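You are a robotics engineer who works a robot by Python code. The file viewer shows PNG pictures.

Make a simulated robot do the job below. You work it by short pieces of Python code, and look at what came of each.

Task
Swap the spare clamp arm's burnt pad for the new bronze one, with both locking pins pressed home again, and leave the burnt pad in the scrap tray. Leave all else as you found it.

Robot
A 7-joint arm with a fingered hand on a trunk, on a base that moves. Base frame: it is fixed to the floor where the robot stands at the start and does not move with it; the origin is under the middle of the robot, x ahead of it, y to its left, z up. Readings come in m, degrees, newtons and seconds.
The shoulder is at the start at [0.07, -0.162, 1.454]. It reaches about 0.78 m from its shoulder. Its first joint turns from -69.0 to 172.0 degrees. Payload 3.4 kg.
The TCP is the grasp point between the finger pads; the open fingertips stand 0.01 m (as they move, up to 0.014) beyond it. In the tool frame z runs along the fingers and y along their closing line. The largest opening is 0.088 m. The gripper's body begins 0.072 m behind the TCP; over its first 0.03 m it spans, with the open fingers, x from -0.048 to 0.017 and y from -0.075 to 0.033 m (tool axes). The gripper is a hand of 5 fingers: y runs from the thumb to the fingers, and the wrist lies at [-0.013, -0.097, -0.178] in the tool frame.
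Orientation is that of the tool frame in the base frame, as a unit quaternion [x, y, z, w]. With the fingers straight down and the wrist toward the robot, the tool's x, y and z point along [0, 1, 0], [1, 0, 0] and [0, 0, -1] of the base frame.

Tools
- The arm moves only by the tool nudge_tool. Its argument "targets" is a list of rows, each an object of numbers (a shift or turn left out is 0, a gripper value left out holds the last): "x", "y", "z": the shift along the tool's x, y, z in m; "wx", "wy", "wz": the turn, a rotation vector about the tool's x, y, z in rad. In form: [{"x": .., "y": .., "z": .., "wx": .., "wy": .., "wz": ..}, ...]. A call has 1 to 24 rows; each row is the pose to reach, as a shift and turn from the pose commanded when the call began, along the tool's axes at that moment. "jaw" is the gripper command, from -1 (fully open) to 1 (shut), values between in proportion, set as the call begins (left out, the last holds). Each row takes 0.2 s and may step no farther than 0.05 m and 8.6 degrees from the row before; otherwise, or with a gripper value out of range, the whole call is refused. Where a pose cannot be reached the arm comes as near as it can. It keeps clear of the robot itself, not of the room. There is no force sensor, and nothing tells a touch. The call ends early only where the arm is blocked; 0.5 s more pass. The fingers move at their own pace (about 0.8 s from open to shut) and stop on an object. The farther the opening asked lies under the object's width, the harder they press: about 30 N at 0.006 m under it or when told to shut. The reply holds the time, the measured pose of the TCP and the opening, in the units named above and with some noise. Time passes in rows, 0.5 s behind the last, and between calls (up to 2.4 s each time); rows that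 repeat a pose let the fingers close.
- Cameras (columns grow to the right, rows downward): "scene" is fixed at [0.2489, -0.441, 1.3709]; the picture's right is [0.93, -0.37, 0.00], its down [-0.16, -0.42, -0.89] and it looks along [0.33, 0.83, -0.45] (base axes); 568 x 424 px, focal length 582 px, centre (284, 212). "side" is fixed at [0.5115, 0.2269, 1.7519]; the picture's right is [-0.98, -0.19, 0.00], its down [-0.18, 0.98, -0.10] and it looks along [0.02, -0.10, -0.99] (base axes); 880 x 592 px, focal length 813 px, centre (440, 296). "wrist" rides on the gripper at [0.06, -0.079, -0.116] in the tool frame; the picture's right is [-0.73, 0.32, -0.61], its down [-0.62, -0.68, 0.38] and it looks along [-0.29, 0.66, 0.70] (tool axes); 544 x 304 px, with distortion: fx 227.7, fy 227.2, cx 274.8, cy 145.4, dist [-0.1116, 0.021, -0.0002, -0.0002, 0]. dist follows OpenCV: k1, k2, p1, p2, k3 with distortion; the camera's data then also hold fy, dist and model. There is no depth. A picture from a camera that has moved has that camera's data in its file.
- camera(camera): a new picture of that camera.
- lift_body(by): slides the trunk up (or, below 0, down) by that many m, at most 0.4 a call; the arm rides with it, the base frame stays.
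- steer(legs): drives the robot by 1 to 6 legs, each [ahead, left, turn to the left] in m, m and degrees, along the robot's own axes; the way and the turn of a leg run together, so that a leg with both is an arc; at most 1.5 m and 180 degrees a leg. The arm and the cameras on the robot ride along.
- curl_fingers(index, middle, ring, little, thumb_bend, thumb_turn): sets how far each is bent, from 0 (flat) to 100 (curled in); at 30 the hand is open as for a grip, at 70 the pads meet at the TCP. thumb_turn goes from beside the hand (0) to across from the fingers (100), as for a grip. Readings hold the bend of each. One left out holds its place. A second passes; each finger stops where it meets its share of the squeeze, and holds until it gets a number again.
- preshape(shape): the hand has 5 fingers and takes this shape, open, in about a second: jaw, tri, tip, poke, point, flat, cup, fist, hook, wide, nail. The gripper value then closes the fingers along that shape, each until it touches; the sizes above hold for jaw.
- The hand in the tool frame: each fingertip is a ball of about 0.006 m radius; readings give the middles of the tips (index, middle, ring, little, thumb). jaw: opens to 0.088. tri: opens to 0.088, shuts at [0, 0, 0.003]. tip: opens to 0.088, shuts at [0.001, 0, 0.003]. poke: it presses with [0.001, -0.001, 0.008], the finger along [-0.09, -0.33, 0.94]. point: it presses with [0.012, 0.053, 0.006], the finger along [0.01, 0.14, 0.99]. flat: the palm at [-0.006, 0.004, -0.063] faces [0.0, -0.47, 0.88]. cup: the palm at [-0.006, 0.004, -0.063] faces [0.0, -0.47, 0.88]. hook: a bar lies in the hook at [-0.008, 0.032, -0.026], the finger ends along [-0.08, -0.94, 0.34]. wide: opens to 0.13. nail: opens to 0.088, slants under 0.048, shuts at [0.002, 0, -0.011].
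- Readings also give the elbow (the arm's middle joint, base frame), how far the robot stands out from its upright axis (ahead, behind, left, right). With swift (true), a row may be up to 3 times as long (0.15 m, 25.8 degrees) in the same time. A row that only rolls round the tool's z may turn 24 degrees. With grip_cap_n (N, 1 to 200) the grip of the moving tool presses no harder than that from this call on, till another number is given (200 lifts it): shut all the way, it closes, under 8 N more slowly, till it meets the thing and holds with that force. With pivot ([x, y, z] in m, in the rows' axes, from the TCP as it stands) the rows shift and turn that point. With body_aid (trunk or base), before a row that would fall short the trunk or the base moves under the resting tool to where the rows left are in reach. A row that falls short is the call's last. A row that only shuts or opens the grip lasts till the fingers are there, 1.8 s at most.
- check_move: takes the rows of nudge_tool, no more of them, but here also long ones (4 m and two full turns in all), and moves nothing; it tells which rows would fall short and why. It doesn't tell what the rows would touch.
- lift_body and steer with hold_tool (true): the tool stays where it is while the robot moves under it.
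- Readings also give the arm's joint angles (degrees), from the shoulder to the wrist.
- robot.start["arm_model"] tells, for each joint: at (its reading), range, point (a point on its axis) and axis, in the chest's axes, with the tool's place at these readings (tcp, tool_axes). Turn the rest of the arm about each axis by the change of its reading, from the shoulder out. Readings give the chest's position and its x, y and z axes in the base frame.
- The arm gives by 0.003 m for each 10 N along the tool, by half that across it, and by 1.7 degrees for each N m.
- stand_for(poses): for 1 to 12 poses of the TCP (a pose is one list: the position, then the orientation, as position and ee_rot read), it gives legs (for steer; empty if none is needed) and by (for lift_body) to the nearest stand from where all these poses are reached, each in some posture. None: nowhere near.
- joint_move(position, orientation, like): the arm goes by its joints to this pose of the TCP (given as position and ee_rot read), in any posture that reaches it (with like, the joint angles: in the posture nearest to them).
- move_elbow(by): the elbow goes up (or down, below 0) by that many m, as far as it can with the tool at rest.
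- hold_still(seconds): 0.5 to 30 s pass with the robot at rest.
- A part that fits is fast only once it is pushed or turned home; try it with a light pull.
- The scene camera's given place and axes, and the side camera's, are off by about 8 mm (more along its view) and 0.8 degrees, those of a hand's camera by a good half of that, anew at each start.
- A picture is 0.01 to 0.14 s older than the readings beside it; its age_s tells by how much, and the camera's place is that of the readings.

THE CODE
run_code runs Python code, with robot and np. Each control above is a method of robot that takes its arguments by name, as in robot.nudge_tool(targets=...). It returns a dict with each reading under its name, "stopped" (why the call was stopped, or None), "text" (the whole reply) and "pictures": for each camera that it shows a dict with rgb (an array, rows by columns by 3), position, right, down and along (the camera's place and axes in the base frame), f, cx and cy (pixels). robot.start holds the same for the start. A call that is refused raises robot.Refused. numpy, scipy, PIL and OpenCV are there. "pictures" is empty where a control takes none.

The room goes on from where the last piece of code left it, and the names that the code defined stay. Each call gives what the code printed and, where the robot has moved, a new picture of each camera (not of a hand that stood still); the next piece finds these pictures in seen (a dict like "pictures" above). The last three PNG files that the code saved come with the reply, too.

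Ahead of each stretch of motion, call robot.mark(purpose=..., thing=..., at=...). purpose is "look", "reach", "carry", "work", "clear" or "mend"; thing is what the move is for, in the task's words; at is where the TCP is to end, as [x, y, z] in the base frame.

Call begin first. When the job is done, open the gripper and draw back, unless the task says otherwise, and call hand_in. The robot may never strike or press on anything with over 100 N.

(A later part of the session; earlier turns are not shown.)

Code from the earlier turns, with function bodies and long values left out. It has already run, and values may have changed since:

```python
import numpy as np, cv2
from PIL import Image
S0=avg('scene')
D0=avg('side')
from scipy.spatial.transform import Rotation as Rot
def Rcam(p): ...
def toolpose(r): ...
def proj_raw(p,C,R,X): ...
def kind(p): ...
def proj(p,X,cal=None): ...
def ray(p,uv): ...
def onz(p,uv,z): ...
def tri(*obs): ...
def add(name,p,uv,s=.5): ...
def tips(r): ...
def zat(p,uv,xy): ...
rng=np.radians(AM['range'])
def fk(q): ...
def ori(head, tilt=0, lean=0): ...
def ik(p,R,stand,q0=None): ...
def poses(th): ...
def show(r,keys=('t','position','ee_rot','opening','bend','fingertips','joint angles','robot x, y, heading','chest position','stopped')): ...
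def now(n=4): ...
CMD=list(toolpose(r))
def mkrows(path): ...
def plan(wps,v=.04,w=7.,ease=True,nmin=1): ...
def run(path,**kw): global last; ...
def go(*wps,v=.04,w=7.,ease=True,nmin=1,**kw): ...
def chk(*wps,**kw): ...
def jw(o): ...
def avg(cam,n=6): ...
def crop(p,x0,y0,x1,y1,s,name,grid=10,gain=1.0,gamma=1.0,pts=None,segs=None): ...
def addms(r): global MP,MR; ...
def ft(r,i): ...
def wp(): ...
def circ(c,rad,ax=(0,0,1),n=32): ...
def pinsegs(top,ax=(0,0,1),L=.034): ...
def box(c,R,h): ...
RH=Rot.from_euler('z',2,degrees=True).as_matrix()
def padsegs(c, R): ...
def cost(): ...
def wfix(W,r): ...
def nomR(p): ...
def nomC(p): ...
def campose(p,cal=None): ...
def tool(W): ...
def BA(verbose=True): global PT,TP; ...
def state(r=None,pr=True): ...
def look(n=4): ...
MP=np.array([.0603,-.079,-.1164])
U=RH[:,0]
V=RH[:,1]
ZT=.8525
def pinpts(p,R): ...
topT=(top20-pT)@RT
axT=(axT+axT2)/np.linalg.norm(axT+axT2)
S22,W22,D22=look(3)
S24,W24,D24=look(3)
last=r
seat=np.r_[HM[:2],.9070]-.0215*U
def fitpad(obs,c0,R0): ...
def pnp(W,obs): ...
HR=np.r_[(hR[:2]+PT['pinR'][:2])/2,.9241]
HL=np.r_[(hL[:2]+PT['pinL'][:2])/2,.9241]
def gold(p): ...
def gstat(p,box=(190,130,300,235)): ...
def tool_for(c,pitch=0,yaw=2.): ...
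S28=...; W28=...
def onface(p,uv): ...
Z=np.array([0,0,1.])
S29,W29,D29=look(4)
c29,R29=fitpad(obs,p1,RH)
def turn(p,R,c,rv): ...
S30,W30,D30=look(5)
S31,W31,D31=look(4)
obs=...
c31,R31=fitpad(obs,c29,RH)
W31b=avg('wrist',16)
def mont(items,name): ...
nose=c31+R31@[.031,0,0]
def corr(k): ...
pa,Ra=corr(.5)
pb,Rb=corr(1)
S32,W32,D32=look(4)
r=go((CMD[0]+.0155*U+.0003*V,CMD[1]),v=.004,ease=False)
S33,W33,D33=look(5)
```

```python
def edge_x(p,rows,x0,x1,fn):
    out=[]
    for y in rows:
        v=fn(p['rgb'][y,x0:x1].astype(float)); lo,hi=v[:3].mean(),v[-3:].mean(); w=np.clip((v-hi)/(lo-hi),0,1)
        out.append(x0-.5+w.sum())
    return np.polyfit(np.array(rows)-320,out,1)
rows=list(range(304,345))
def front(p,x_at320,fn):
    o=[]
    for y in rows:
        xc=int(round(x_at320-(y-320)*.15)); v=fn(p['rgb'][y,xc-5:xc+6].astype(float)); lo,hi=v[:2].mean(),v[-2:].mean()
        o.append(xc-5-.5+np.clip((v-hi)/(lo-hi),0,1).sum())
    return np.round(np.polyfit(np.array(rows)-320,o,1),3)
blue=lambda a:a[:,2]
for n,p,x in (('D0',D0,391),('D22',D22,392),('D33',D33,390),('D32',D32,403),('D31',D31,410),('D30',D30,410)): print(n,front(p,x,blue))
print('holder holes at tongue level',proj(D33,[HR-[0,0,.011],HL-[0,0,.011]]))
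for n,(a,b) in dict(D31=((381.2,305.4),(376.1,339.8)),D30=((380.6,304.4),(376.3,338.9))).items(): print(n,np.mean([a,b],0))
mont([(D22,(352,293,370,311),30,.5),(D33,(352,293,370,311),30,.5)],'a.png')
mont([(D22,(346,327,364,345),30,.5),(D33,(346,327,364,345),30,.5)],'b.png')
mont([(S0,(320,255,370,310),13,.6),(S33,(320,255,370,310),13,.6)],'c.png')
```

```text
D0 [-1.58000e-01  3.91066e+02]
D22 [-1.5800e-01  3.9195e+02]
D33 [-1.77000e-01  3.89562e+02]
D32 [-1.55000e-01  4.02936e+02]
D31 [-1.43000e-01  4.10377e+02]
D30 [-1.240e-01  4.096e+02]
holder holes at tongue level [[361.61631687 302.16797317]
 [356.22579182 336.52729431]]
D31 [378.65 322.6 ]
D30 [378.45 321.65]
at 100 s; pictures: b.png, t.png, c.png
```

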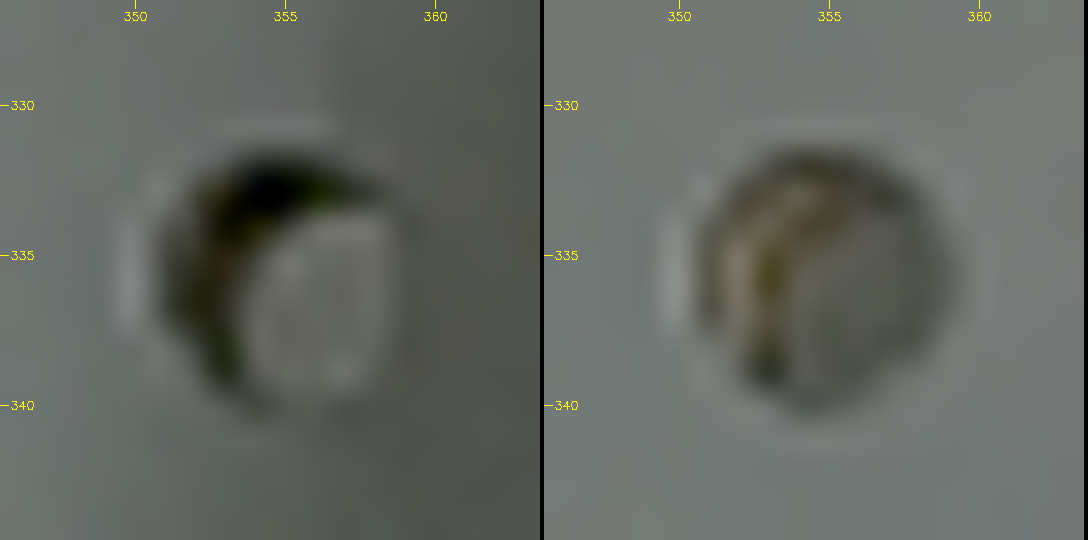

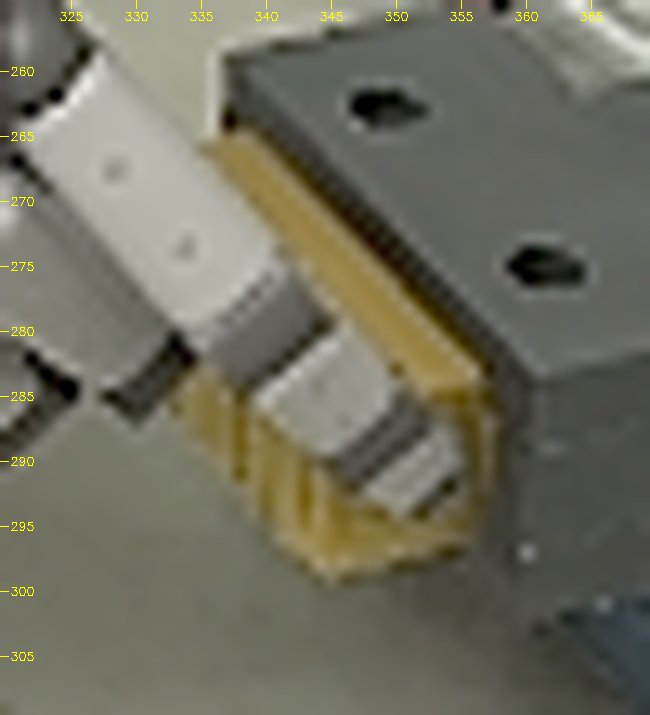

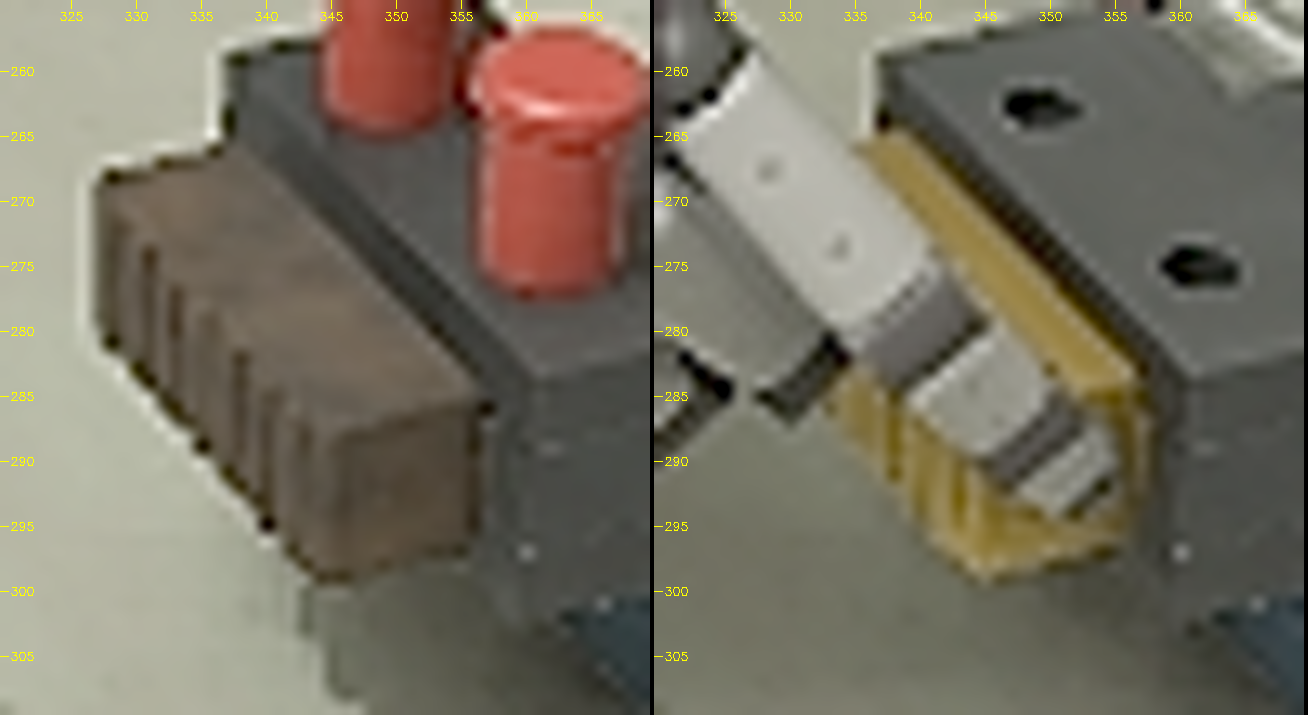

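```python
import os
def mont(items,name):
    ims=[]
    for p,b,s,g in items:
        crop(p,*b,s,'/tmp/t.png',grid=5,gamma=g); ims.append(np.array(Image.open('/tmp/t.png')))
    h=max(i.shape[0] for i in ims); Image.fromarray(np.hstack([np.pad(i,((0,h-i.shape[0]),(0,4),(0,0))) for i in ims])).save(name)
robot.mark(purpose='clear',thing='new bronze pad',at=list(CMD[0]-.04*CMD[1][:,2]))
r=run([(CMD[0].copy(),CMD[1])],jaw=jw(.074)); state(); print(r['fingertips'])
S34,W34,D34=look(6); r34=r
print(front(D34,390,blue))
mont([(D22,(335,275,405,360),10,.6),(D34,(335,275,405,360),10,.6)],'c.png')
crop(W34,170,100,310,250,7,'b.png',gamma=.7)
mont([(D34,(245,390,290,465),10,.8),(D34,(315,390,360,465),10,.8)],'a.png')
```

```text
t 101.8 pos [0.5802 0.1861 0.9124] err mm [ 0.6 -0.7 -1.6] rot err [-0.2 -0.1  0.1] open 0.0746 stopped None q [-17.7, 12.3, -11.9, 99.5, 129.6, 58.8, -37.7]
est [0.5799 0.1865 0.9125] off cmd mm [ 0.2 -0.3 -1.5] deg [-0.2  -0.02  0.22]
[[0.0, 0.0432, 0.0026], [-0.0067, -0.0029, -0.0398], [-0.0217, -0.0055, -0.0478], [-0.0308, -0.007, -0.0524], [0.0, -0.0436, 0.0029]]
[-1.72000e-01  3.90436e+02]
at 102 s; pictures: scene, wrist, side, b.png, t.png, a.png
```

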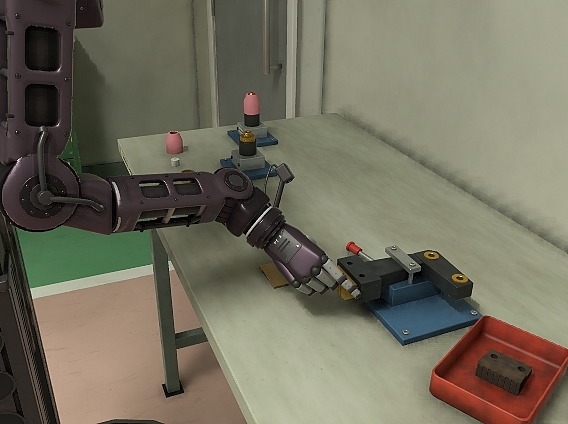

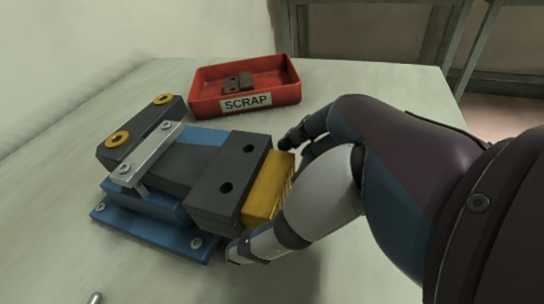

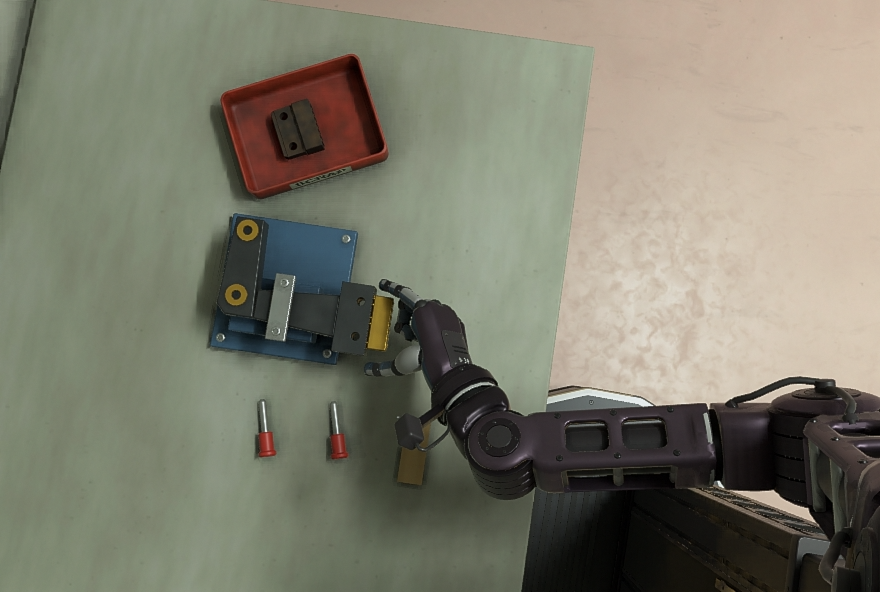

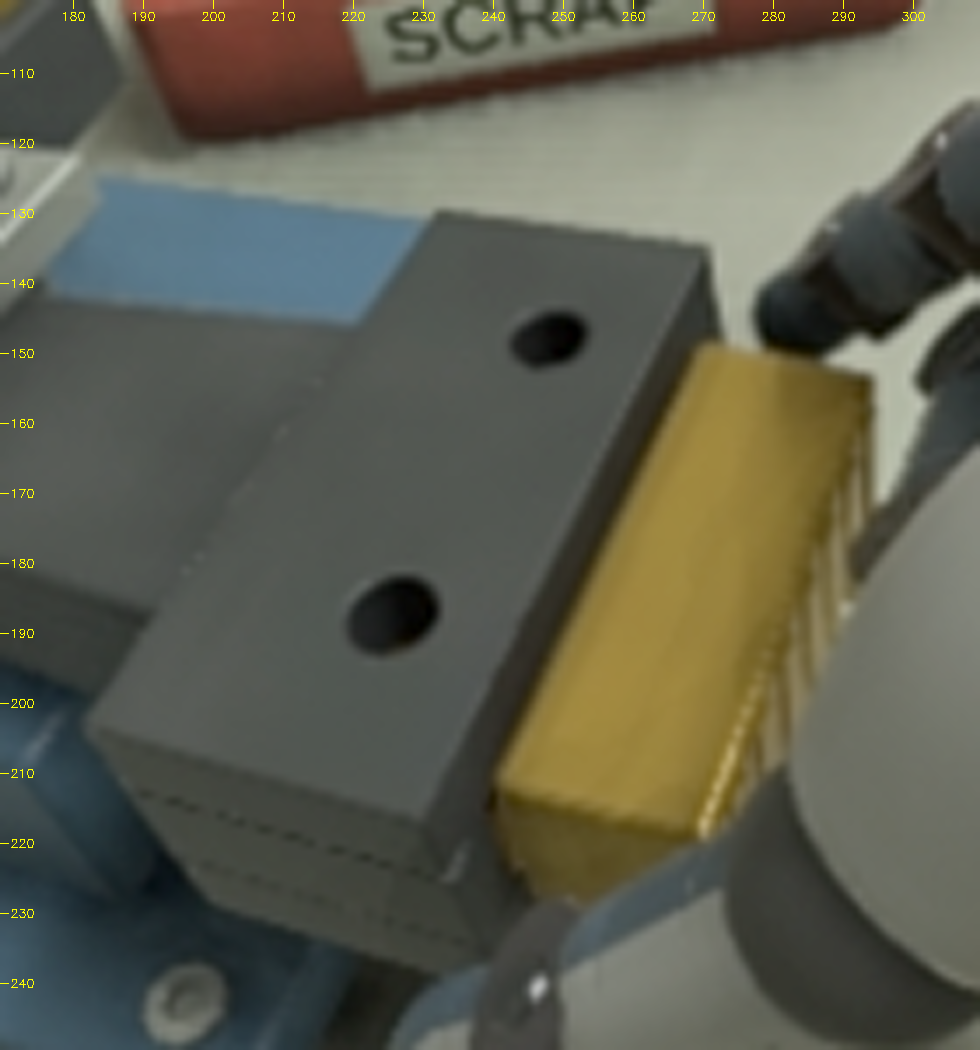

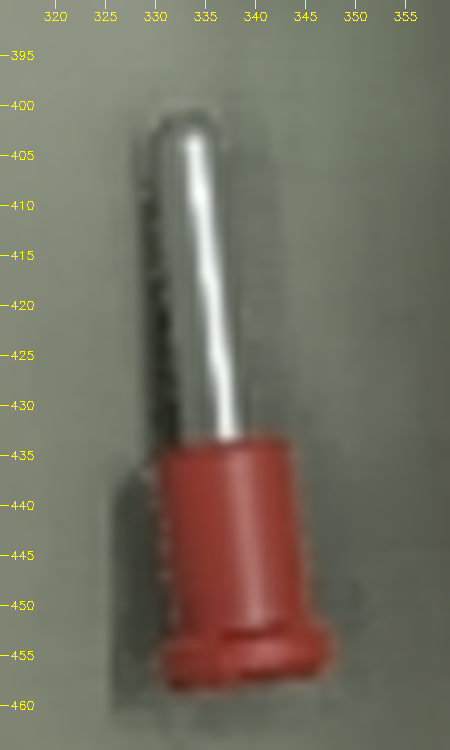

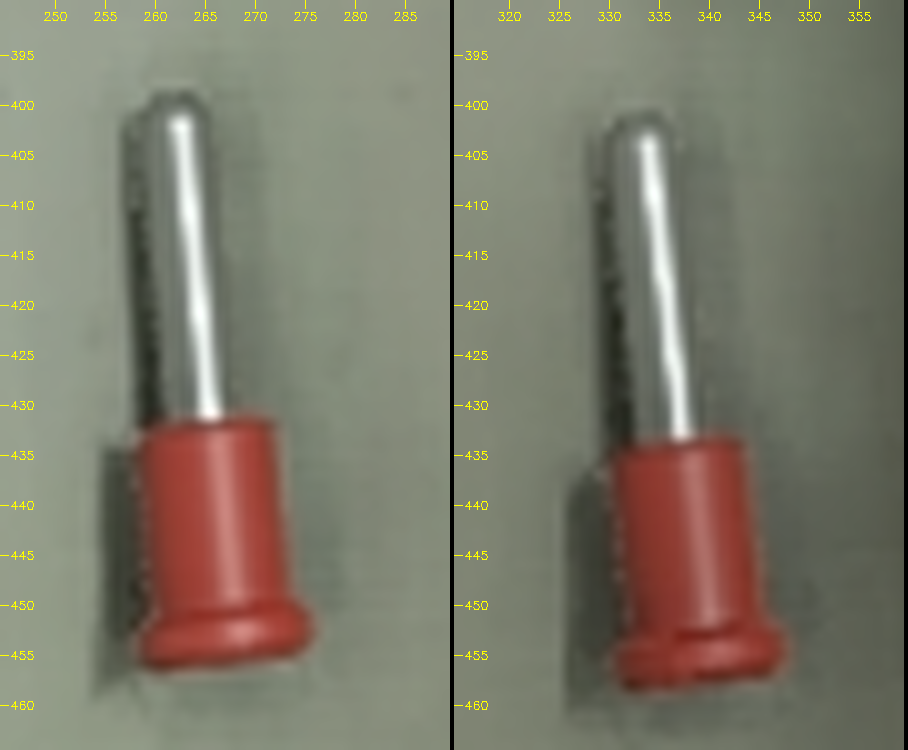

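```python
def lying(top,tip):
    a=onz(D34,top,ZT+.0100); b=onz(D34,tip,ZT+.0036); ax=(b-a)/np.linalg.norm(b-a); az=np.degrees(np.arctan2(ax[1],ax[0]))
    print(np.round(a,4),np.round(b,4),round(np.linalg.norm(b-a),4),round(az,1)); return a,ax,az
aL,xL,azL=lying((339.3,457.6),(333.2,401.0)); aR,xR,azR=lying((267.3,455.6),(262.2,398.8))
print('scene check',proj(S28,[aL,aL+.025*xL,aR,aR+.025*xR]))
RLL=ori(azL+90,-42); kL=aL+.0130*xL; gLL=kL-.0032*RLL[:,2]+.0015*RLL[:,1]+[0,0,.0003]
print(gLL)
p,R=state(pr=False); CMD[0]=p.copy()
wps=[(p-.030*R[:,2]+[0,0,.004],R),([.550,.225,.965],ori(-60,22)),([.575,.290,.950],ori(-12,-18)),([.600,.325,.905],ori(azL+88,-40)),(gLL+[0,0,.020],RLL)]
path=plan(wps,v=.035,w=7.8); print(len(path))
print(robot.check_move(targets=mkrows(path))['text'])
for p,R in path: print(np.round(p,3),np.round((p+np.array([[0,.043,.003],[0,-.043,.003]])@R.T),3).tolist(),np.round(p+R@MP,3))
```

```text
[0.5985 0.3304 0.8625] [0.6177 0.2727 0.8561] 0.0611 -71.5
[0.675  0.3427 0.8625] [0.6944 0.2848 0.8561] 0.0614 -71.5
scene check [[311.69325255 256.55440011]
 [321.54962133 263.86471487]
 [348.73257722 245.43462675]
 [358.83011119 252.31195399]]
[0.60329326 0.32066132 0.86381742]
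21
every row is in reach
fingertips at the last pose, as now bent (base frame): [[0.646, 0.332, 0.88], [0.595, 0.34, 0.917], [0.595, 0.335, 0.932], [0.594, 0.33, 0.942], [0.563, 0.304, 0.88]]
[0.567 0.186 0.926] [[0.57, 0.143, 0.925], [0.568, 0.229, 0.923]] [0.522 0.266 1.049]
[0.557 0.187 0.941] [[0.561, 0.144, 0.939], [0.557, 0.23, 0.938]] [0.512 0.266 1.064]
[0.554 0.191 0.95 ] [[0.562, 0.149, 0.949], [0.549, 0.234, 0.946]] [0.512 0.269 1.075]
[0.552 0.199 0.957] [[0.565, 0.158, 0.956], [0.543, 0.241, 0.953]] [0.513 0.276 1.084]
[0.551 0.209 0.962] [[0.567, 0.17, 0.96], [0.537, 0.25, 0.958]] [0.516 0.285 1.09 ]
[0.55  0.219 0.965] [[0.57, 0.181, 0.962], [0.532, 0.258, 0.961]] [0.519 0.294 1.094]
[0.55  0.228 0.965] [[0.574, 0.192, 0.963], [0.528, 0.265, 0.962]] [0.521 0.305 1.094]
[0.551 0.236 0.965] [[0.578, 0.202, 0.963], [0.525, 0.27, 0.96]] [0.521 0.319 1.089]
[0.553 0.244 0.964] [[0.583, 0.213, 0.963], [0.524, 0.275, 0.958]] [0.521 0.333 1.084]
[0.556 0.252 0.962] [[0.589, 0.224, 0.962], [0.524, 0.28, 0.956]] [0.521 0.346 1.078]
[0.56 0.26 0.96] [[0.595, 0.236, 0.96], [0.524, 0.284, 0.954]] [0.521 0.358 1.071]
[0.564 0.268 0.958] [[0.601, 0.248, 0.958], [0.526, 0.288, 0.952]] [0.52  0.37  1.064]
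[0.568 0.276 0.955] [[0.607, 0.26, 0.955], [0.528, 0.292, 0.95]] [0.52  0.381 1.056]
[0.572 0.284 0.952] [[0.613, 0.271, 0.951], [0.531, 0.296, 0.948]] [0.518 0.391 1.048]
[0.576 0.292 0.949] [[0.618, 0.283, 0.946], [0.534, 0.299, 0.946]] [0.515 0.4   1.039]
[0.581 0.301 0.944] [[0.624, 0.297, 0.942], [0.538, 0.303, 0.941]] [0.508 0.409 1.025]
[0.586 0.311 0.937] [[0.629, 0.311, 0.935], [0.543, 0.308, 0.933]] [0.502 0.417 1.008]
[0.592 0.319 0.926] [[0.635, 0.324, 0.925], [0.55, 0.312, 0.923]] [0.497 0.422 0.989]
[0.598 0.324 0.913] [[0.64, 0.333, 0.911], [0.556, 0.312, 0.91]] [0.492 0.421 0.967]
[0.602 0.324 0.897] [[0.643, 0.335, 0.895], [0.561, 0.309, 0.895]] [0.49  0.416 0.945]
[0.603 0.321 0.884] [[0.645, 0.332, 0.882], [0.563, 0.305, 0.882]] [0.49  0.412 0.93 ]
at 102 s; pictures: scene, wrist, side
```

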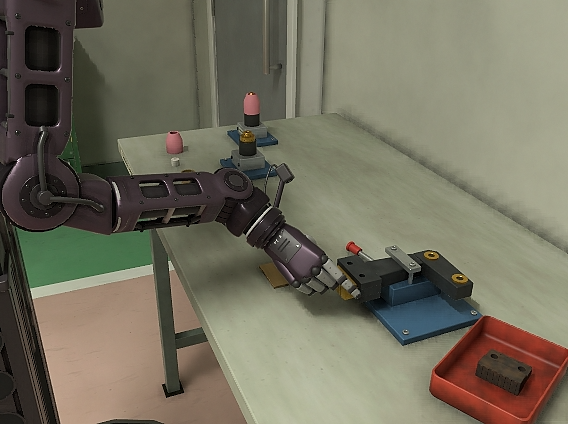

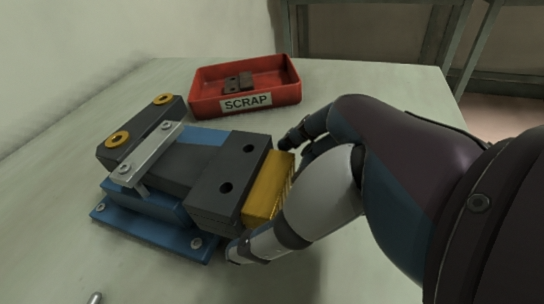

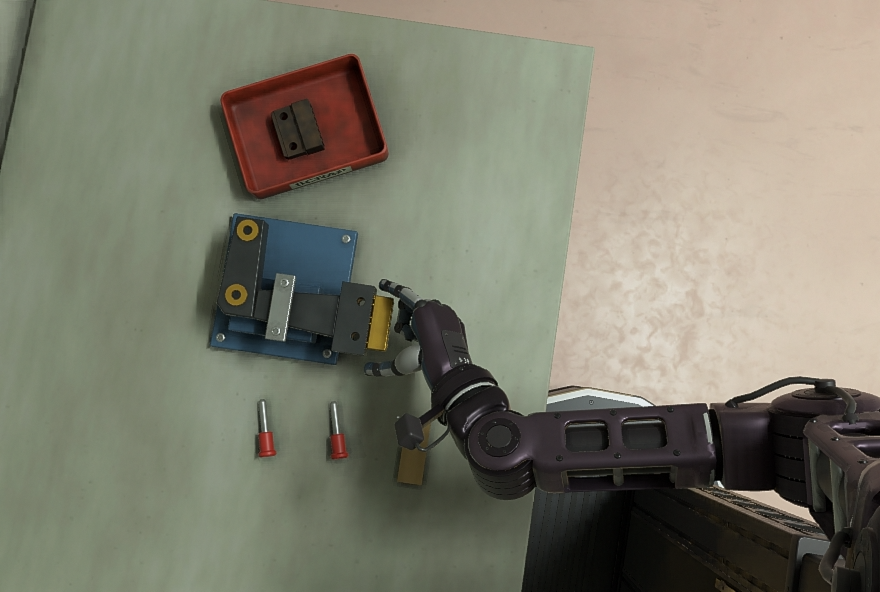

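```python
seq=wps+[(gLL,RLL),([.603,.32,.92],ori(17,-36)),([.602,.29,.97],ori(10,-12)),([.602,.235,1.005],ori(-1,22)),([.602,.198,.99],ori(-8,42)),([.602,.198,.96],ori(-8,42))]
print(robot.check_move(targets=mkrows([(np.array(p),R) for p,R in seq]))['text'])
robot.mark(purpose='reach',thing='left locking pin',at=list(gLL))
r=run(path); state(); print(r['elbow'])
S35,W35,D35=look(4); r35=r
def pinmodel(top,ax):
    up=-np.array(ax); return pinsegs(top,up)+circ(top+.058*np.array(ax),.004,up)
sg=pinmodel(aL,xL)+pinmodel(aR,xR)
crop(W35,180,100,330,260,6,'b.png',gamma=.65,segs=sg,pts=tips(r)[[0,4]])
crop(D35,280,385,400,500,8,'c.png',gamma=.65,segs=sg,pts=tips(r)[[0,4]])
print(front(D35,390,blue))
```

```text
would fall short: row 8, 9, 10, 11 (row 8: joint 5, 7 at its end (1 is at the shoulder); short by 0.021 m and 10.0 degrees; another posture of the arm reaches the last pose; with body_aid the robot looks for a place from which the rows are in reach)
fingertips at the last pose, as now bent (base frame): [[0.646, 0.194, 0.957], [0.596, 0.167, 0.985], [0.591, 0.152, 0.981], [0.588, 0.142, 0.978], [0.56, 0.206, 0.957]]
t 106.4 pos [0.6032 0.3195 0.8833] err mm [-0.1 -1.2 -0.5] rot err [-0.2 -0.   0. ] open 0.0745 stopped None q [-0.3, 13.2, -40.7, 90.2, 136.1, 64.0, -155.3]
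est [0.6038 0.3202 0.8842] off cmd mm [ 0.5 -0.5  0.4] deg [-0.32 -0.02 -0.09]
[0.2784, 0.2338, 1.0911]
[-1.73000e-01  3.89813e+02]
at 106 s; pictures: scene, wrist, side, b.png, c.png
```

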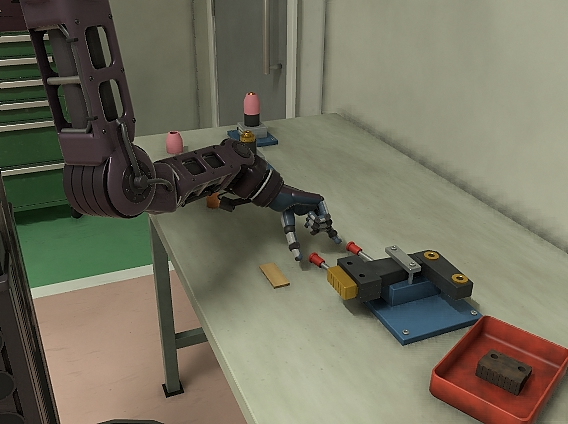

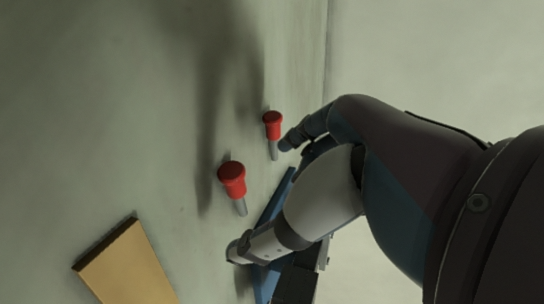

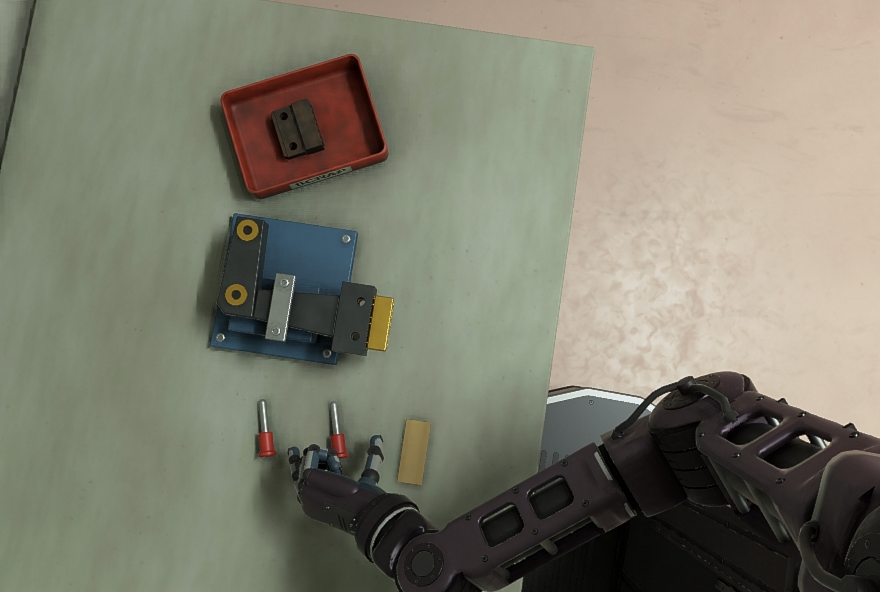

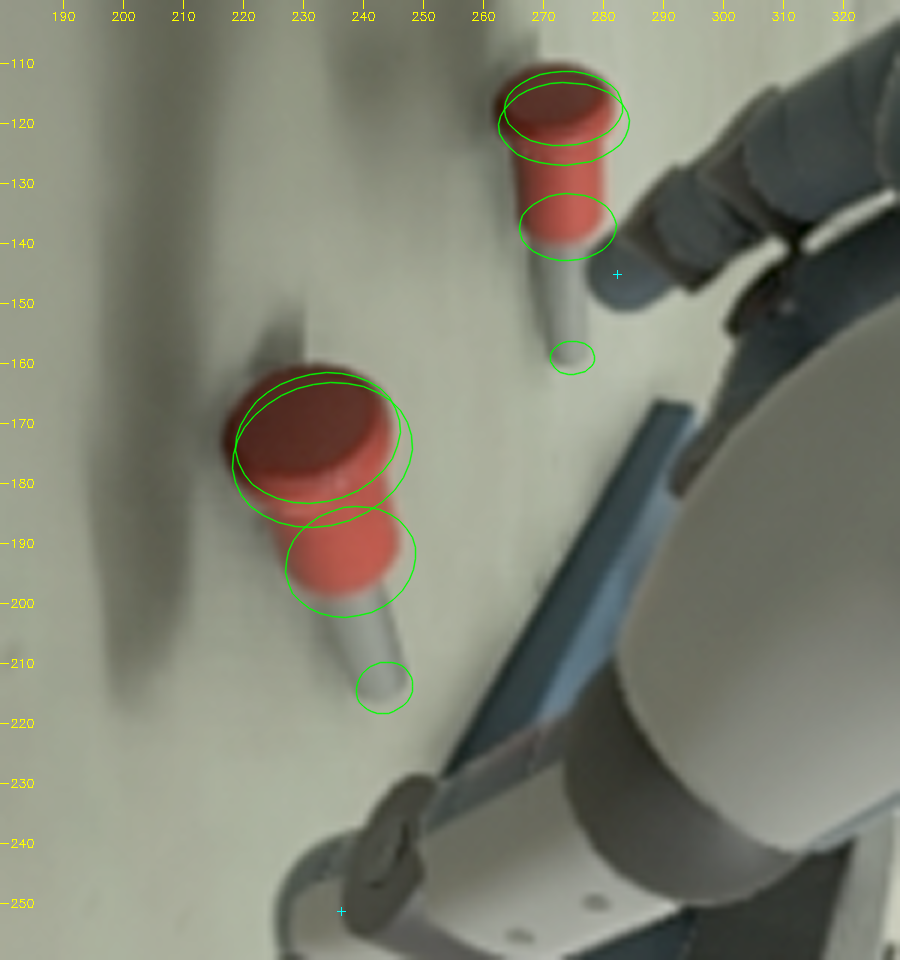

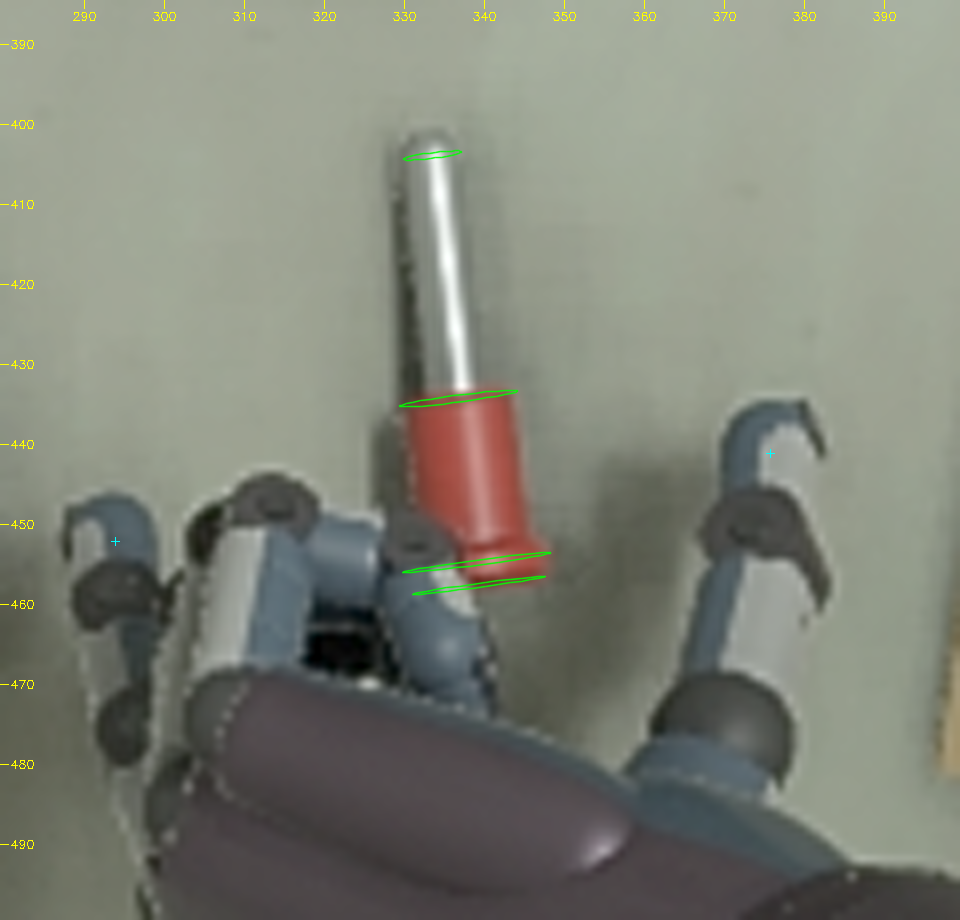

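```python
def test(hd_end,th_end=42,via=None,tgt=(.601,.198)):
    h0=azL+90
    seq=[(gLL,RLL)]
    for f,xy,z in via or ((.1,(.603,.318),.915),(.35,(.602,.29),.97),(.7,(.602,.24),1.0),(1,tgt,.995),(1,tgt,.96)):
        seq.append((np.r_[xy,z],ori(h0+(hd_end-h0)*f,-42+(th_end+42)*f)))
    t=robot.check_move(targets=mkrows(seq))['text'].split('\n')[0]; return t[:170]
for hd in (-60,-45,-30,-8,10,20,30,45): print(hd,test(hd))
ST2=(0.1885,0.445,0.5,1.396)
q=np.radians(r35['joint angles'])
for hd in (-45,-30,-8,10,30):
    qq=q.copy(); out=[]
    for f in np.linspace(0,1,6):
        pp=gLL+(np.array([.601,.198,.98])-gLL)*f+[0,0,.06*np.sin(np.pi*f)]
        qq,e,m,el=ik(pp,ori(18.5+(hd-18.5)*f,-42+84*f),ST2,qq); out.append((round(e*1000),round(m)))
    print(hd,out,np.round(np.degrees(qq)))
```

```text
-60 would fall short: row 4, 5, 6 (row 4: the arm would meet the robot's body; short by 0.032 m and 22.0 degrees; another posture of the arm reaches the last pose; with body_
-45 would fall short: row 4, 5, 6 (row 4: joint 5, 7 at its end (1 is at the shoulder); short by 0.05 m and 31.0 degrees; another posture of the arm reaches the last pose; wi
-30 would fall short: row 3, 4, 5, 6 (row 3: joint 5, 7 at its end (1 is at the shoulder); short by 0.008 m and 3.0 degrees; another posture of the arm reaches the last pose;
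-8 would fall short: row 3, 4, 5, 6 (row 3: joint 5, 7 at its end (1 is at the shoulder); short by 0.022 m and 8.0 degrees; another posture of the arm reaches the last pose;
10 would fall short: row 3, 4, 5, 6 (row 3: joint 5, 7 at its end (1 is at the shoulder); short by 0.031 m and 10.0 degrees; another posture of the arm reaches the last pose
20 would fall short: row 3, 4, 5, 6 (row 3: joint 5, 7 at its end (1 is at the shoulder); short by 0.034 m and 12.0 degrees; another posture of the arm reaches the last pose
30 would fall short: row 3, 4, 5, 6 (row 3: joint 5, 7 at its end (1 is at the shoulder); short by 0.037 m and 13.0 degrees; another posture of the arm reaches the last pose
45 would fall short: row 3, 4, 5, 6 (row 3: joint 5, 7 at its end (1 is at the shoulder); short by 0.041 m and 14.0 degrees; another posture of the arm reaches the last pose
-45 [(0, 18), (0, 4), (26, 0), (95, 0), (67, 0), (0, 10)] [ 13.  67. -66. 114. 154.  49. -22.]
-30 [(0, 18), (0, 2), (56, 0), (153, 0), (244, 0), (0, 20)] [ 24.  72. -78. 109. 144.  31. -16.]
-8 [(0, 18), (3, 0), (125, 0), (87, 0), (0, 4), (0, 47)] [-10.  58. -20.  97.  90. -19.  10.]
10 [(0, 18), (11, 0), (138, 0), (59, 0), (0, 10), (0, 33)] [ -3.  48. -10.  86. 101. -48. -18.]
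30 [(0, 18), (22, 0), (89, 0), (23, 0), (0, 43), (0, 17)] [ 14.  50. -26.  71. 112. -64. -38.]
at 106 s; pictures: scene, wrist, side
```

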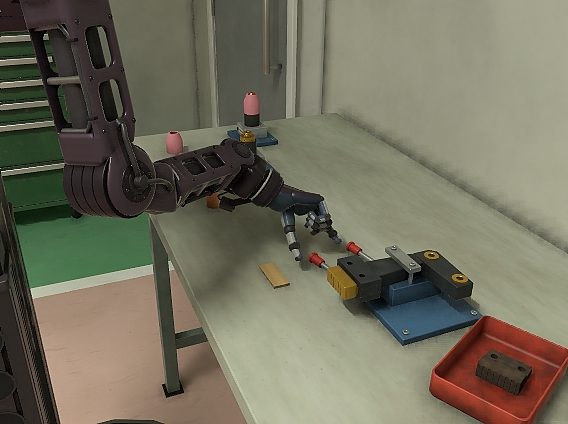

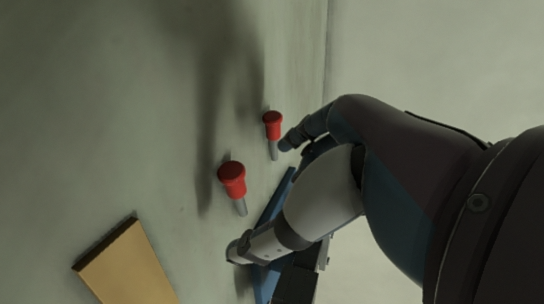

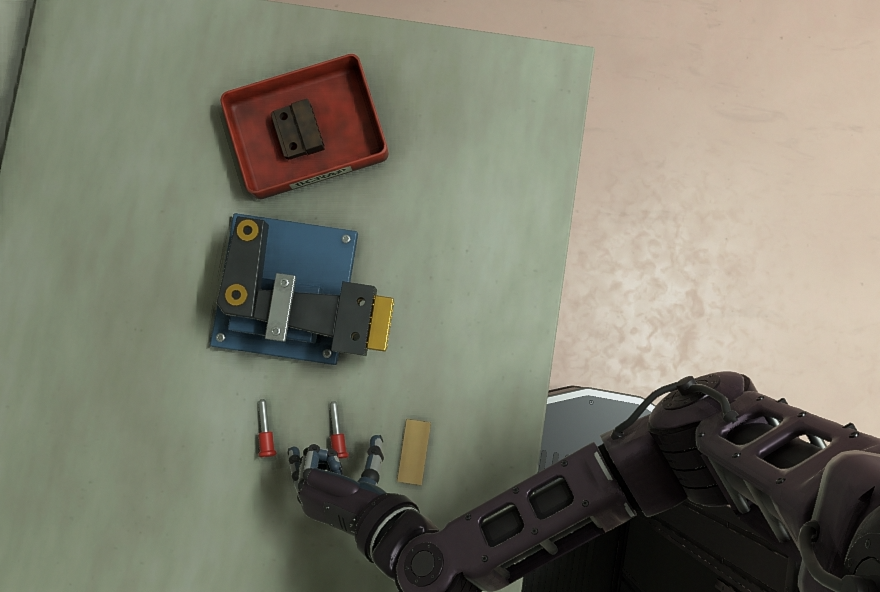

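```python
print(ST2)
def chk(wps,v=.045,w=8.):
    path=plan(wps,v,w,ease=False)
    r=robot.check_move(targets=mkrows(path))
    return path,r
for hd in (-8,-25,10,25):
    wps=[(gLL,RLL),((.603,.32,.915),ori(18,-36)),((.602,.29,.97),ori((hd+30)/2,-12)),((.602,.235,1.015),ori(hd+5,22)),((.60,.20,1.0),ori(hd,42))]
    path,r=chk(wps)
    print(hd,len(path),r['text'][:700])
```

```text
(0.1885, 0.445, 0.5, 1.396)
-8 12 would fall short: row 4, 5, 6, 7, 8, 9, 10, 11, 12 (row 4: joint 5, 7 at its end (1 is at the shoulder); short by 0.01 m and 4.0 degrees; another posture of the arm reaches the last pose; with body_aid the robot looks for a place from which the rows are in reach)
fingertips at the last pose, as now bent (base frame): [[0.644, 0.196, 0.997], [0.594, 0.169, 1.025], [0.589, 0.155, 1.02], [0.586, 0.144, 1.018], [0.558, 0.208, 0.998]]
-25 13 would fall short: row 5, 6, 7, 8, 9, 10, 11, 12, 13 (row 5: joint 5, 7 at its end (1 is at the shoulder); short by 0.007 m and 3.0 degrees; another posture of the arm reaches the last pose; with body_aid the robot looks for a place from which the rows are in reach)
fingertips at the last pose, as now bent (base frame): [[0.641, 0.184, 0.997], [0.585, 0.173, 1.025], [0.576, 0.16, 1.02], [0.57, 0.151, 1.018], [0.562, 0.22, 0.998]]
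10 12 would fall short: row 4, 5, 6, 7, 8, 9, 10, 11, 12 (row 4: joint 5, 7 at its end (1 is at the shoulder); short by 0.016 m and 6.0 degrees; another posture of the arm reaches the last pose; with body_aid the robot looks for a place from which the rows are in reach)
fingertips at the last pose, as now bent (base frame): [[0.643, 0.21, 0.997], [0.604, 0.168, 1.025], [0.603, 0.153, 1.02], [0.604, 0.142, 1.018], [0.558, 0.194, 0.998]]
25 12 would fall short: row 4, 5, 6, 7, 8, 9, 10, 11, 12 (row 4: joint 5, 7 at its end (1 is at the shoulder); short by 0.019 m and 8.0 degrees; another posture of the arm reaches the last pose; with body_aid the robot looks for a place from which the rows are in reach)
fingertips at the last pose, as now bent (base frame): [[0.639, 0.22, 0.997], [0.612, 0.17, 1.025], [0.616, 0.155, 1.02], [0.619, 0.145, 1.017], [0.561, 0.183, 0.998]]
at 106 s; pictures: scene, wrist, side
```

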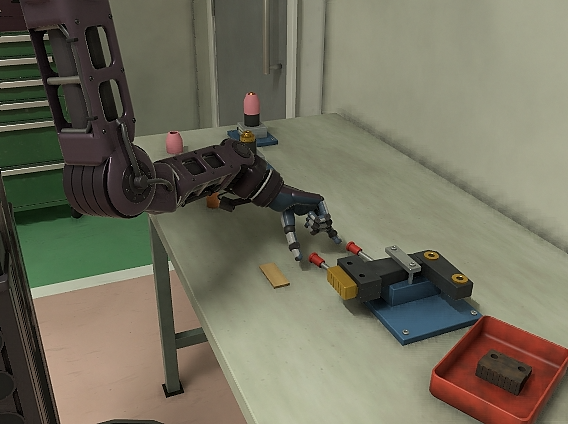

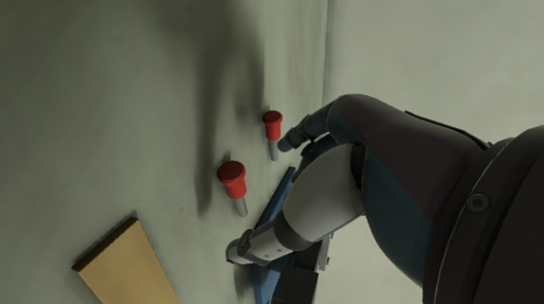

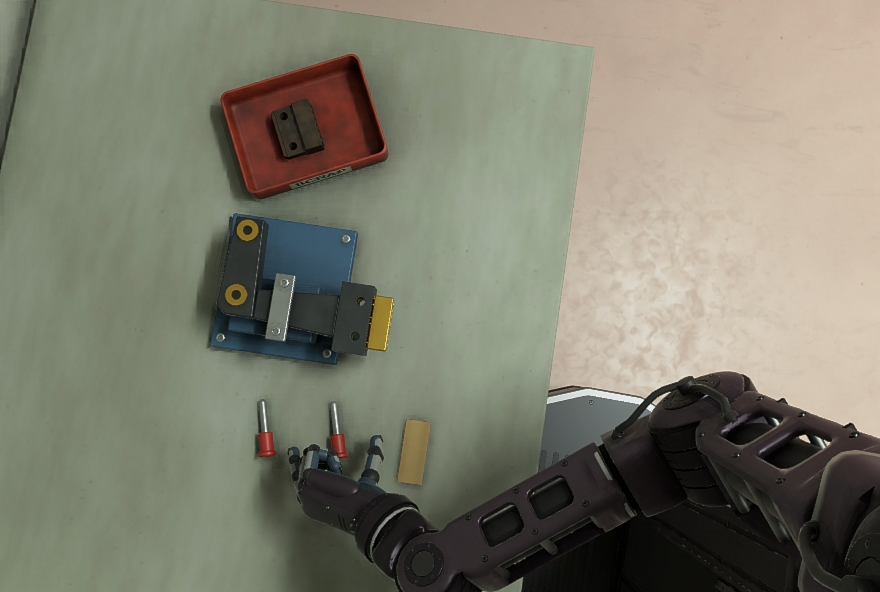

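```python
Rb=Rot.from_euler('z',ST2[2],degrees=True).as_matrix()
def fkb(q,cz=1.396):
    t,R,pts,axs=fk(np.radians(q)); o=np.array([ST2[0],ST2[1],cz])
    return Rb@t+o,Rb@R,pts@Rb.T+o
qn=np.array(last['joint angles'])
print(fkb(qn)[0])
def sim(qa,qb,n=16):
    for s in np.linspace(0,1,n):
        q=qa+(qb-qa)*s; p,R,pts=fkb(q)
        tip=p+R@(topT+.062*axT); cam=p+R@np.array([.06,-.079,-.116])
        print('%.2f'%s,np.round(p,3),'z',np.round(R[:,2],2),'y',np.round(R[:,1],2),'tip',np.round(tip,3),'cam',np.round(cam,3),'wrist',np.round(pts[5],3))
qa,e,m,_=ik((.603,.32,.965),RLL,ST2,np.radians(qn)); print(np.degrees(qa).round(),e,m)
qb,e,m,_=ik((.60,.20,1.03),ori(-8,42),ST2,np.radians([6,55,-48,77,-14,15,118])); print(np.degrees(qb).round(),e,m)
sim(np.degrees(qa),np.degrees(qb))
print()
qc=np.degrees(qa).copy(); qc[4]-=180; qc[5]*=-1; qc[6]+=180
sim(np.degrees(qa),qc,9)
```

```text
[0.60388143 0.31891014 0.884059  ]
[   2.   19.  -44.  109.  144.   79. -164.] 1.5125045678332772e-16 1.708945038032828
[ 13.  77. -55. 107.  48.  -3.  70.] 1.678868631291424e-16 36.7222663599897
0.00 [0.603 0.32  0.965] z [ 0.21 -0.63 -0.74] y [ 0.95  0.32 -0.  ] tip [0.617 0.272 0.959] cam [0.489 0.411 1.011] wrist [0.476 0.393 1.106]
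0.07 [0.628 0.306 0.982] z [ 0.33 -0.58 -0.75] y [0.94 0.24 0.24] tip [0.641 0.257 0.974] cam [0.512 0.401 1.013] wrist [0.478 0.375 1.1  ]
0.13 [0.65  0.296 1.002] z [ 0.47 -0.49 -0.73] y [0.88 0.18 0.45] tip [0.664 0.249 0.991] cam [0.531 0.391 1.021] wrist [0.48  0.356 1.095]
0.20 [0.668 0.292 1.024] z [ 0.61 -0.39 -0.69] y [0.78 0.13 0.62] tip [0.685 0.247 1.01 ] cam [0.544 0.381 1.033] wrist [0.481 0.336 1.092]
0.27 [0.68  0.293 1.045] z [ 0.73 -0.25 -0.64] y [0.67 0.09 0.74] tip [0.702 0.251 1.028] cam [0.549 0.373 1.047] wrist [0.483 0.316 1.09 ]
0.33 [0.686 0.298 1.064] z [ 0.81 -0.09 -0.58] y [0.58 0.06 0.81] tip [0.715 0.261 1.044] cam [0.548 0.363 1.061] wrist [0.485 0.296 1.089]
0.40 [0.687 0.304 1.078] z [ 0.85  0.08 -0.53] y [0.53 0.03 0.85] tip [0.721 0.274 1.056] cam [0.542 0.353 1.073] wrist [0.486 0.275 1.089]
0.47 [0.682 0.311 1.087] z [ 0.83  0.25 -0.5 ] y [0.52 0.   0.86] tip [0.72  0.289 1.062] cam [0.532 0.34  1.085] wrist [0.488 0.254 1.091]
0.53 [0.674 0.316 1.09 ] z [ 0.77  0.41 -0.5 ] y [ 0.55 -0.01  0.84] tip [0.713 0.301 1.062] cam [0.521 0.324 1.095] wrist [0.489 0.233 1.094]
0.60 [0.662 0.317 1.087] z [ 0.67  0.54 -0.52] y [0.61 0.   0.79] tip [0.701 0.31  1.056] cam [0.511 0.306 1.105] wrist [0.49  0.211 1.099]
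0.67 [0.65  0.313 1.081] z [ 0.55  0.63 -0.55] y [0.7  0.02 0.71] tip [0.685 0.311 1.044] cam [0.503 0.286 1.114] wrist [0.49  0.19  1.104]
0.73 [0.636 0.303 1.071] z [ 0.42  0.68 -0.6 ] y [0.79 0.04 0.61] tip [0.666 0.305 1.03 ] cam [0.499 0.264 1.124] wrist [0.49  0.169 1.112]
0.80 [0.624 0.287 1.059] z [ 0.3   0.71 -0.64] y [0.88 0.05 0.47] tip [0.646 0.29  1.014] cam [0.498 0.243 1.133] wrist [0.49  0.147 1.12 ]
0.87 [0.614 0.264 1.048] z [ 0.2   0.71 -0.68] y [0.95 0.03 0.31] tip [0.628 0.267 0.999] cam [0.501 0.222 1.142] wrist [0.489 0.127 1.13 ]
0.93 [0.606 0.235 1.037] z [ 0.13  0.69 -0.71] y [ 0.99 -0.03  0.15] tip [0.612 0.237 0.987] cam [0.508 0.201 1.15 ] wrist [0.488 0.106 1.141]
1.00 [0.6  0.2  1.03] z [ 0.09  0.66 -0.74] y [ 0.99 -0.14 -0.  ] tip [0.599 0.201 0.979] cam [0.517 0.178 1.156] wrist [0.486 0.086 1.154]

0.00 [0.603 0.32  0.965] z [ 0.21 -0.63 -0.74] y [ 0.95  0.32 -0.  ] tip [0.617 0.272 0.959] cam [0.489 0.411 1.011] wrist [0.476 0.393 1.106]
0.12 [0.664 0.355 1.039] z [ 0.63 -0.47 -0.62] y [0.78 0.35 0.52] tip [0.686 0.309 1.034] cam [0.531 0.43  1.034] wrist [0.476 0.393 1.106]
0.25 [0.678 0.416 1.107] z [ 0.9  -0.17 -0.39] y [0.43 0.44 0.79] tip [0.713 0.38  1.107] cam [0.537 0.455 1.061] wrist [0.476 0.393 1.106]
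0.38 [0.654 0.488 1.132] z [ 0.95  0.18 -0.27] y [0.13 0.55 0.83] tip [0.699 0.467 1.137] cam [0.516 0.474 1.068] wrist [0.476 0.393 1.106]
0.50 [0.618 0.538 1.101] z [ 0.83  0.4  -0.38] y [0.01 0.68 0.73] tip [0.668 0.532 1.104] cam [0.488 0.475 1.054] wrist [0.476 0.393 1.106]
0.62 [0.595 0.542 1.035] z [ 0.68  0.35 -0.64] y [0.07 0.85 0.53] tip [0.645 0.54  1.029] cam [0.467 0.459 1.035] wrist [0.476 0.393 1.105]
0.75 [0.593 0.494 0.973] z [ 0.55  0.03 -0.84] y [0.3  0.92 0.23] tip [0.639 0.481 0.958] cam [0.459 0.44  1.022] wrist [0.476 0.393 1.105]
0.88 [0.601 0.41  0.947] z [ 0.39 -0.35 -0.85] y [ 0.66  0.76 -0.01] tip [0.637 0.377 0.932] cam [0.465 0.425 1.014] wrist [0.476 0.393 1.105]
1.00 [0.603 0.32  0.965] z [ 0.21 -0.63 -0.74] y [0.95 0.32 0.  ] tip [0.617 0.272 0.959] cam [0.489 0.411 1.011] wrist [0.476 0.393 1.105]
at 106 s; pictures: none, as the robot has not moved
```

```python
def ikn(p,R,stand,q0):
    bx,by,bh,cz=stand; Rb=Rot.from_euler('z',bh,degrees=True).as_matrix()
    pc=Rb.T@(np.array(p)-[bx,by,cz]); Rc=Rb.T@R; q=np.radians(np.array(q0,float))
    for it in range(100):
        t,Rr,pts,axs=fk(q)
        e=np.r_[pc-t,.3*Rot.from_matrix(Rc@Rr.T).as_rotvec()]
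        J=np.vstack([np.cross(axs,t-pts).T,.3*axs.T])
        dq=J.T@np.linalg.solve(J@J.T+1e-4*np.eye(6),e); dq*=min(1,.2/max(1e-9,np.abs(dq).max()))
        q=np.clip(q+dq,rng[:,0],rng[:,1])
    return np.degrees(q),np.linalg.norm(e)
for cz in (1.396,1.454):
    st=(*ST2[:3],cz)
    for nm,p,R,q0 in [('HL hi',(.60,.20,1.01),ori(-8,42),[6,55,-48,77,-14,15,118]),('HL lo',(.60,.20,.955),ori(-8,42),[6,55,-48,77,-14,15,118]),('HR lo',(.602,.165,.955),ori(-8,42),[6,55,-48,77,-14,15,118]),('pickR',(.68,.333,.864),RLL,[0,13,-41,90,-44,-64,25])]:
        q,e=ikn(p,R,st,q0); print(cz,nm,q.round(),round(e,5))
S,W,D=look(4)
p,R=tool(W); print(p, (p-CMD[0])*1000)
print(aL,xL,gLL)
print(topT,axT)
crop(W,180,130,300,260,7,'w.png',segs=pinmodel(aL,xL))
crop(D,300,385,400,480,8,'d.png',segs=pinmodel(aL,xL))
```

```text
1.396 HL hi [ 16.  75. -60. 104. -11.  -1. 127.] 0.0
1.396 HL lo [  9.  66. -54.  93. -14.   4. 123.] 0.0
1.396 HR lo [  8.  67. -51.  87. -13.  11. 123.] 0.0
1.396 pickR [ 13.   6. -40.  69. -42. -56.  28.] 0.0
1.454 HL hi [  9.  65. -53.  92. -14.   5. 123.] 0.0
1.454 HL lo [  7.  55. -50.  78. -15.  11. 118.] 0.0
1.454 HR lo [  7.  56. -49.  71. -15.  18. 118.] 0.0
1.454 pickR [ 18.   1. -42.  44. -53. -46.  46.] 0.0
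[0.60378658 0.32018126 0.88418014] [ 0.49331625 -0.48005359  0.36271992]
[0.59845405 0.33041834 0.8625    ] [ 0.31496687 -0.94331392 -0.10466477] [0.60329326 0.32066132 0.86381742]
[ 0.00838566 -0.00145077 -0.00782699] [-0.6726115  -0.00155838  0.73999415]
at 106 s; pictures: w.png, d.png
```

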